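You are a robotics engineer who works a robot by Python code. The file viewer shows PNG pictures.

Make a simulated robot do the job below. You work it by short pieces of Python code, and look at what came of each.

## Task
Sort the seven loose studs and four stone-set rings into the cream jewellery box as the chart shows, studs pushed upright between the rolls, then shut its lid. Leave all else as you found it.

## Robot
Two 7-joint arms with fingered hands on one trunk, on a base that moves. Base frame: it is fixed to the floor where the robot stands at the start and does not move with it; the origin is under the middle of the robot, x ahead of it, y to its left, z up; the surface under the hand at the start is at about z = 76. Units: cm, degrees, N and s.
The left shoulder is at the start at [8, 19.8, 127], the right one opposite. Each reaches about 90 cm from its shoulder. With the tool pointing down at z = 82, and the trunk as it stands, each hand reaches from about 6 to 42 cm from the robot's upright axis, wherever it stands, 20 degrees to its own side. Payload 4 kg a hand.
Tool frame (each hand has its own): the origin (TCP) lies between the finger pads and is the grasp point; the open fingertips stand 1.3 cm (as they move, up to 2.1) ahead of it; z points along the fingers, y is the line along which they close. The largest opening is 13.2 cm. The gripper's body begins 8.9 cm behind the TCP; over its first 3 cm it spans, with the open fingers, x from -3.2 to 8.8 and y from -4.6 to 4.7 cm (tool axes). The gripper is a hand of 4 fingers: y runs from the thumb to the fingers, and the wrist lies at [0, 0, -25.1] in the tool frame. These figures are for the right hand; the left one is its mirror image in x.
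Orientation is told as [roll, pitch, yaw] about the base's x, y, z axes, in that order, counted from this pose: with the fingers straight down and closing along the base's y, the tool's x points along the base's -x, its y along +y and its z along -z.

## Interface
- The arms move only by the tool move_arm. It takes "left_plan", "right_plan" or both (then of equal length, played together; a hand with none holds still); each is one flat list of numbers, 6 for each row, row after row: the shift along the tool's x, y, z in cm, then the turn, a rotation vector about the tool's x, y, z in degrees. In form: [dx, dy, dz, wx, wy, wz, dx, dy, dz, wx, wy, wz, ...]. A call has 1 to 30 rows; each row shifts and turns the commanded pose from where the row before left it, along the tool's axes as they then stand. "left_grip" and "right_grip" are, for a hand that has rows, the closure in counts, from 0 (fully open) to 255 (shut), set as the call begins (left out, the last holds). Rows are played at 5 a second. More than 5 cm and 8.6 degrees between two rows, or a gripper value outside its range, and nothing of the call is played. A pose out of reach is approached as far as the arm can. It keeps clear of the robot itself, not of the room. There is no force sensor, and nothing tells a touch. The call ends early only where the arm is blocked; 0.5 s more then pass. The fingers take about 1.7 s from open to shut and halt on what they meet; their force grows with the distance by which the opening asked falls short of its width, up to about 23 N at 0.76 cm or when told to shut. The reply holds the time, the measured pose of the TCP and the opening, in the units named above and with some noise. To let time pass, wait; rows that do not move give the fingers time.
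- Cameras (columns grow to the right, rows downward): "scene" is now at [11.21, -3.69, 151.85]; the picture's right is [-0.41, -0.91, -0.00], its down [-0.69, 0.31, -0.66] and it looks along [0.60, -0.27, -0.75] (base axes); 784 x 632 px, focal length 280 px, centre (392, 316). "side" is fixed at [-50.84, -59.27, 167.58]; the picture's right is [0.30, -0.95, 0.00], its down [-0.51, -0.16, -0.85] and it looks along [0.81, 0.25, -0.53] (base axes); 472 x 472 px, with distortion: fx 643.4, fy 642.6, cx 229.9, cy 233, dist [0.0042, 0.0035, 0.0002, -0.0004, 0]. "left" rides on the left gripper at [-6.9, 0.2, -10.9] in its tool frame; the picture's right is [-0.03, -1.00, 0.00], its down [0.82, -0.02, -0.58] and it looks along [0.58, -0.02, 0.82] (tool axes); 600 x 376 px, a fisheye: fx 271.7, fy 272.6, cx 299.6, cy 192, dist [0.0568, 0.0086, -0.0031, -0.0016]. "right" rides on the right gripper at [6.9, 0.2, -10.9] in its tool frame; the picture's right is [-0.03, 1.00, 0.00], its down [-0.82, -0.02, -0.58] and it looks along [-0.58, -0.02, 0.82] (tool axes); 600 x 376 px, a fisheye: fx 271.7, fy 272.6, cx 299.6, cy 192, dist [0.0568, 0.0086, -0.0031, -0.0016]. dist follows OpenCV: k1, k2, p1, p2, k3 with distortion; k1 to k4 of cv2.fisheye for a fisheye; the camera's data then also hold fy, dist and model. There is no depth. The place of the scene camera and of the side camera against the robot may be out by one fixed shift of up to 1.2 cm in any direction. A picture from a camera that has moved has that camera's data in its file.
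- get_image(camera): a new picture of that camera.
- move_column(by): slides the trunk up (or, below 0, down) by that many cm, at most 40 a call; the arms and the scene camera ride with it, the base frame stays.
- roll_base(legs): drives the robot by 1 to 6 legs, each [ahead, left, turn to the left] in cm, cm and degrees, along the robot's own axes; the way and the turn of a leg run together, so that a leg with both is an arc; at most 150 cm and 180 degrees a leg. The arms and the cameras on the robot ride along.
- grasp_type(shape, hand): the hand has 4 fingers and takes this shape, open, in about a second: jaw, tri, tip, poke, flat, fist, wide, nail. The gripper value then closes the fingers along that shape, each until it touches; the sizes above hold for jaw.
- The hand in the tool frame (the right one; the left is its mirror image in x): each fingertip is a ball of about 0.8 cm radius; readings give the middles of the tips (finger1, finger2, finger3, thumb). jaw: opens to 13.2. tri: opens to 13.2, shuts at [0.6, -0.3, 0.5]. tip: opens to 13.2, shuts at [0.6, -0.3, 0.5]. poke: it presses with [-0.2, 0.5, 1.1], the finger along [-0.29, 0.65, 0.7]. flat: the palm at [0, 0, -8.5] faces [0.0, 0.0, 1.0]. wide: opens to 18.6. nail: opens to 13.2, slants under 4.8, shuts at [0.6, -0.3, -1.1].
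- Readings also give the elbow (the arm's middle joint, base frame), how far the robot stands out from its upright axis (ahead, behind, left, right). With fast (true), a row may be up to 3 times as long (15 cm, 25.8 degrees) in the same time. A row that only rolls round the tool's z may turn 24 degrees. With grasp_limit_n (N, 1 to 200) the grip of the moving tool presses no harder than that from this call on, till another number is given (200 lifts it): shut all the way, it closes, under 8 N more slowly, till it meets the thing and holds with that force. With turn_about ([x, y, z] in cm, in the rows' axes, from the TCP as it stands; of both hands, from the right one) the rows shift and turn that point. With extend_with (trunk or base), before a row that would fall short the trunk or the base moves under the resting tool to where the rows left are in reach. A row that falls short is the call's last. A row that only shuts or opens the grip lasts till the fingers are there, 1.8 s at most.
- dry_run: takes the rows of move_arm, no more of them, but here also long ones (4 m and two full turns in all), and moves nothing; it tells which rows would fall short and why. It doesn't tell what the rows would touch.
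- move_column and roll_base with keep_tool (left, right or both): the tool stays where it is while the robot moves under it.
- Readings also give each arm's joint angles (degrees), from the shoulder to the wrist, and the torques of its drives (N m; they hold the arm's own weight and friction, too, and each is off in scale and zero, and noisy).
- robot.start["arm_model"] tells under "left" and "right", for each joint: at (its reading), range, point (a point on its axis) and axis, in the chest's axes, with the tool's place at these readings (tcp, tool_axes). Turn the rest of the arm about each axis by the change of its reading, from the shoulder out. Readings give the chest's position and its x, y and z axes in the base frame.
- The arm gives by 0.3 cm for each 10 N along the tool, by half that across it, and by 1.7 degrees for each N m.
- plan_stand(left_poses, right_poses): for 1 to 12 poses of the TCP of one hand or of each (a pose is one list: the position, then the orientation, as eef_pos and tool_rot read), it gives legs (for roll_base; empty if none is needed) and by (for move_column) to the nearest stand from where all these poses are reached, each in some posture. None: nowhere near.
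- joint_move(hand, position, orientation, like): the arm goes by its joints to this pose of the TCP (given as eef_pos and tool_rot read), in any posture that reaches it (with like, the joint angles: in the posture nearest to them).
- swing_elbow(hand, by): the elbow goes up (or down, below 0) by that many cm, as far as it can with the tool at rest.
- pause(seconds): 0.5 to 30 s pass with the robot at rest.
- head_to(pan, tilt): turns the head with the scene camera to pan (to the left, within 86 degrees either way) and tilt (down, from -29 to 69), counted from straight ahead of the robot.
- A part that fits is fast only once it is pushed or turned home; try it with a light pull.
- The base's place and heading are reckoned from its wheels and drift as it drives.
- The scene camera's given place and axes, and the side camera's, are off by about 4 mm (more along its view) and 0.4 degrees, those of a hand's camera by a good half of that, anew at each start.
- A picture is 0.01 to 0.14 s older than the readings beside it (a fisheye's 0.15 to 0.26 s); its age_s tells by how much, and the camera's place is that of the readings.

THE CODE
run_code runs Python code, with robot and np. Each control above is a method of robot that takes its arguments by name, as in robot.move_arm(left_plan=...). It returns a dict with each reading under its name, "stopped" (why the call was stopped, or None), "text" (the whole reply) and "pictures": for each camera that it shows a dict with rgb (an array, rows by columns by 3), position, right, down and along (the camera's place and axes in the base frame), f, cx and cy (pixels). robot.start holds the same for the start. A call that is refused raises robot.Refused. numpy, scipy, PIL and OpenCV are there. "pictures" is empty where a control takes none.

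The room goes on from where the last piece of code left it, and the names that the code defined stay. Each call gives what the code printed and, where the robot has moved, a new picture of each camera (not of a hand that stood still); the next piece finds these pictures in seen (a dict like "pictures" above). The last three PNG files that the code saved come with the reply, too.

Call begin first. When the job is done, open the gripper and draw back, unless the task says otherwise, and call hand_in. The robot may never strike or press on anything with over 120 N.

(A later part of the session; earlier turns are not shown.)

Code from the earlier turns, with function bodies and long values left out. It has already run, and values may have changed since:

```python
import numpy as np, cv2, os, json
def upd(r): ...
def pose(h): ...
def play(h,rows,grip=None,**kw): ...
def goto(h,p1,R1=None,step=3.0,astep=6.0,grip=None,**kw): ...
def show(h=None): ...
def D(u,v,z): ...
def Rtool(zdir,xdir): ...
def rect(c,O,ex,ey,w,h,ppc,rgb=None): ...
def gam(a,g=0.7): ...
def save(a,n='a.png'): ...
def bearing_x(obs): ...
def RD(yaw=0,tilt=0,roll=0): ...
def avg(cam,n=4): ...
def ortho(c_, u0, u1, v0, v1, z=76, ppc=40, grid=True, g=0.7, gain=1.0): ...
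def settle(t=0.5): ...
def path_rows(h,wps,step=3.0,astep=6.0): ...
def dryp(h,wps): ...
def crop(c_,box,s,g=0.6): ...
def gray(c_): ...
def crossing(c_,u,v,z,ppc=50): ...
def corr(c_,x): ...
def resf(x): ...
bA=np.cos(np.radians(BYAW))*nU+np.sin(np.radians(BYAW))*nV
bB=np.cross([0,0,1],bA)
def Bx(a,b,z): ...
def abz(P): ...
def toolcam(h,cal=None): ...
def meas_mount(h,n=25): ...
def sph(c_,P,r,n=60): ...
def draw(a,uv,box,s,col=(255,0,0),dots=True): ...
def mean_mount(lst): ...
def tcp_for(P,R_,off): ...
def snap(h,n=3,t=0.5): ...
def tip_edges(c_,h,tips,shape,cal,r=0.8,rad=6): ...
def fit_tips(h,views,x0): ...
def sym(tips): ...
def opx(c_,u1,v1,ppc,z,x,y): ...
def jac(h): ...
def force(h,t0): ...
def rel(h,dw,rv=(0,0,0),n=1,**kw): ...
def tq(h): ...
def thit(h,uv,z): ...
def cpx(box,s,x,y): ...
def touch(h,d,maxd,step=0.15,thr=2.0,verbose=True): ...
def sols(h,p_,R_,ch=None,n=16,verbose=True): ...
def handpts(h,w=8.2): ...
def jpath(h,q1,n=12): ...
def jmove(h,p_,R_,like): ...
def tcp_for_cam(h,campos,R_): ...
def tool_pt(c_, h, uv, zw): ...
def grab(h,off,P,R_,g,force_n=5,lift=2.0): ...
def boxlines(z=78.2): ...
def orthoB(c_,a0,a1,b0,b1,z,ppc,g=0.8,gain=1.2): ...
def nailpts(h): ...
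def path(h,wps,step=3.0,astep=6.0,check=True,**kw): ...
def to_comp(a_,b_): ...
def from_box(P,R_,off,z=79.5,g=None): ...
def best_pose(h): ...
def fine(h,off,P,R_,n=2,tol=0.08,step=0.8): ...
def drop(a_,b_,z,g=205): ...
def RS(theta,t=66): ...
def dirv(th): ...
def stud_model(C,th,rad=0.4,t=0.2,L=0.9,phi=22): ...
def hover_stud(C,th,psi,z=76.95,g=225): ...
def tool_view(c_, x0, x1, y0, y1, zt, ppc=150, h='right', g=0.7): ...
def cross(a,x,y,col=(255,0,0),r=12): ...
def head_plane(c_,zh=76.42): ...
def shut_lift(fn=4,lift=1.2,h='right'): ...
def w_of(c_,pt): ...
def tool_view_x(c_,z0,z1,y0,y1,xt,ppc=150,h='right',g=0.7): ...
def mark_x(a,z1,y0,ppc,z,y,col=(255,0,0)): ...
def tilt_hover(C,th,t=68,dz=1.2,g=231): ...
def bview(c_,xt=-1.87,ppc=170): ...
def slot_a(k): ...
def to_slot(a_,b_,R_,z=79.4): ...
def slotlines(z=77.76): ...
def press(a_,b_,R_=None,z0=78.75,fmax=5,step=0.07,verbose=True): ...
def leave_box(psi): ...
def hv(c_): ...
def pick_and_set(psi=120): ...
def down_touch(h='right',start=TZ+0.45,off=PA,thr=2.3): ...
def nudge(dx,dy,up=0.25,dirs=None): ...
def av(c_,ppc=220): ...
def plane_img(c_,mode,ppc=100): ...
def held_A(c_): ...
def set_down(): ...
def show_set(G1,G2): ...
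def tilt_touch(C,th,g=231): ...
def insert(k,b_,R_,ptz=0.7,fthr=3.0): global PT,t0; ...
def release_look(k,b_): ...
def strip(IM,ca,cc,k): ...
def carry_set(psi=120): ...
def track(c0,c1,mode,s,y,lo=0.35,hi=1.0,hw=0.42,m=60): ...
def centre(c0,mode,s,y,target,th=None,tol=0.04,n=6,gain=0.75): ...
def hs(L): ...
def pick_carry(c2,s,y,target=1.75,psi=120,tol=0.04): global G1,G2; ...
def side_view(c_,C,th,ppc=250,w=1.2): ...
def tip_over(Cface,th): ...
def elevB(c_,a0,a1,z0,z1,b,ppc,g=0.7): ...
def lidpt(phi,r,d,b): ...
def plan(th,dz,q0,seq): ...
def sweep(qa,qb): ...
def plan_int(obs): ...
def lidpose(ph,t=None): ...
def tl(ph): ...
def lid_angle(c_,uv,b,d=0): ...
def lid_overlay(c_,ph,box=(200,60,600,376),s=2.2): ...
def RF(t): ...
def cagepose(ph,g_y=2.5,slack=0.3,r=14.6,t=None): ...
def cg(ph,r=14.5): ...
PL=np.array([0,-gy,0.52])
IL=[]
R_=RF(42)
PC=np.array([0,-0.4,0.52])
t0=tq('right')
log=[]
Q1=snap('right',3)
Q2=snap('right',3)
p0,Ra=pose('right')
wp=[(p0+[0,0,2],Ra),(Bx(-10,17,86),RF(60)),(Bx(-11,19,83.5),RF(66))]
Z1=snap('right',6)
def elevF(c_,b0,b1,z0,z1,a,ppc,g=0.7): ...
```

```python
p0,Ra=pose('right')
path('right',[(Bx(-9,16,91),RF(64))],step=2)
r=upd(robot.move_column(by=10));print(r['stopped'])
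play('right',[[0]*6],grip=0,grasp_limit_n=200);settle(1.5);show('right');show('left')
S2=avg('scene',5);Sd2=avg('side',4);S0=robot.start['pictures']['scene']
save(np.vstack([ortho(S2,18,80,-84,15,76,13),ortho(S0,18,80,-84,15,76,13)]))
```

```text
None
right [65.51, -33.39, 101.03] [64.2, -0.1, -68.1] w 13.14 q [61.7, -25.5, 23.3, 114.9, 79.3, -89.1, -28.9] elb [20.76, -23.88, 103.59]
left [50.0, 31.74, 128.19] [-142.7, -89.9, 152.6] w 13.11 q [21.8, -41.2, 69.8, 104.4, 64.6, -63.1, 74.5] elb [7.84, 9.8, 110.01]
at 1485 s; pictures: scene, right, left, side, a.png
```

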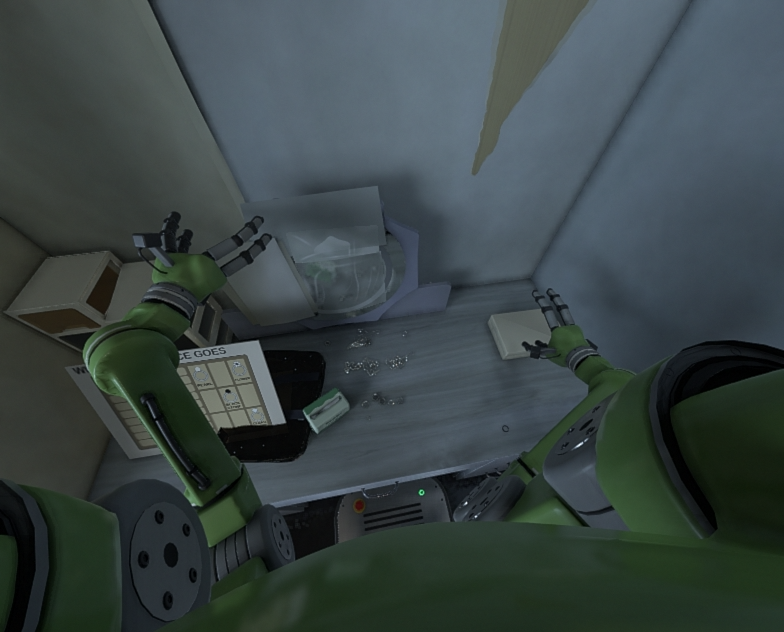

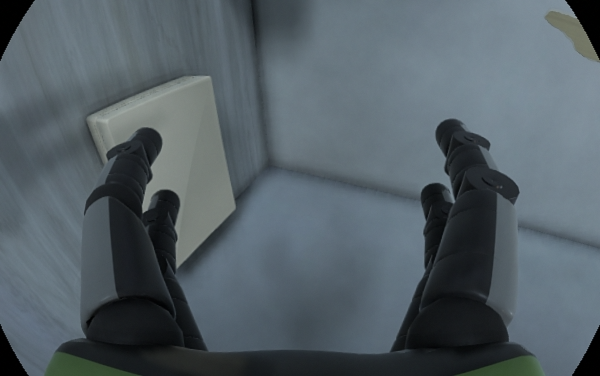

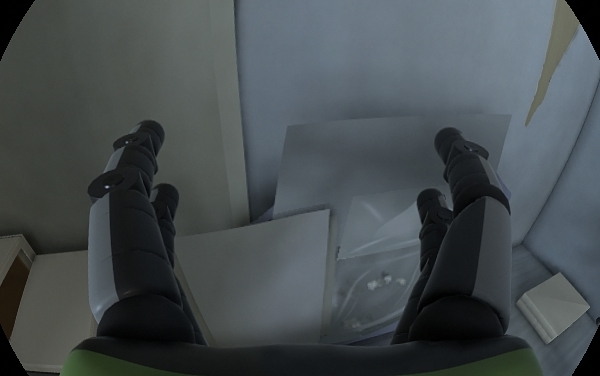

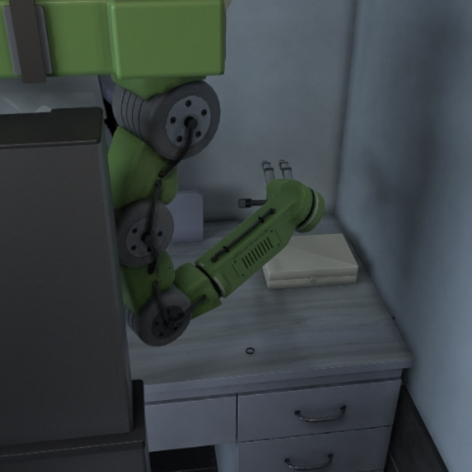

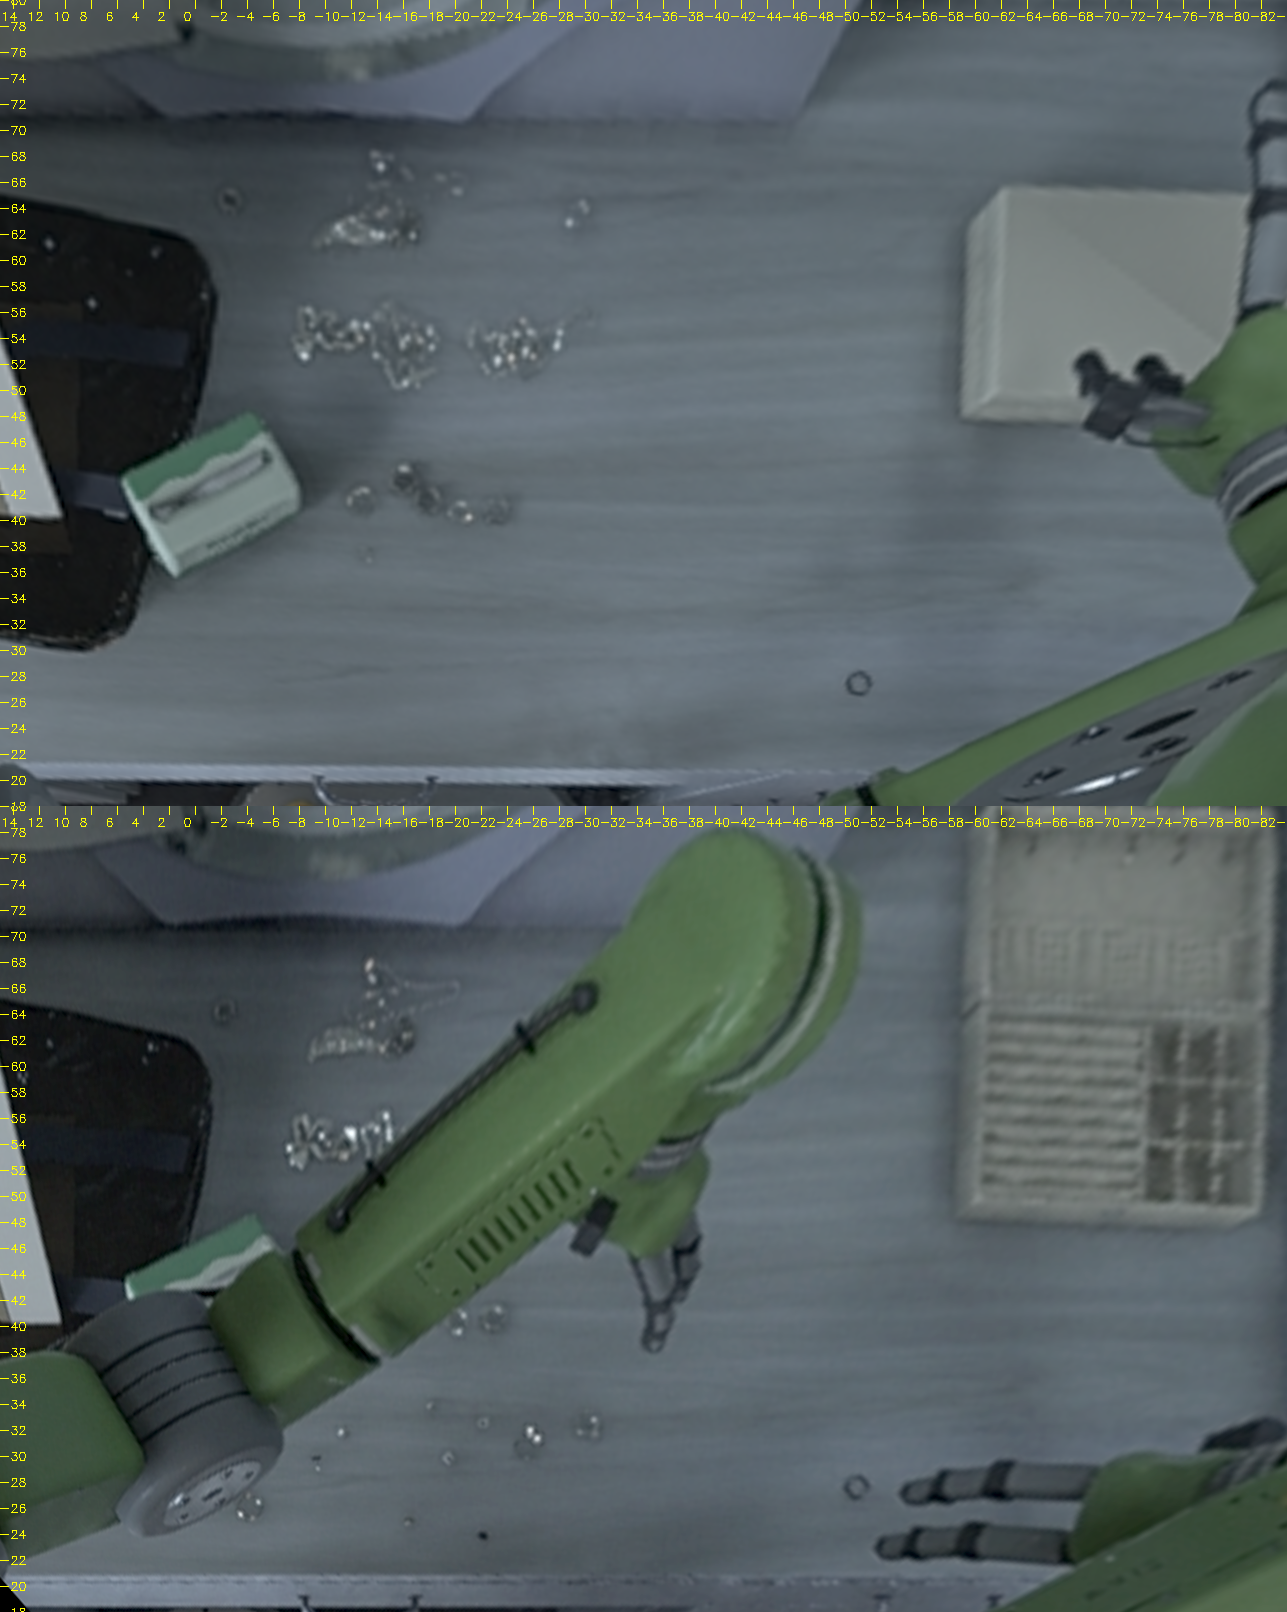

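Request:
hand_in()

```text
Handed in.
```

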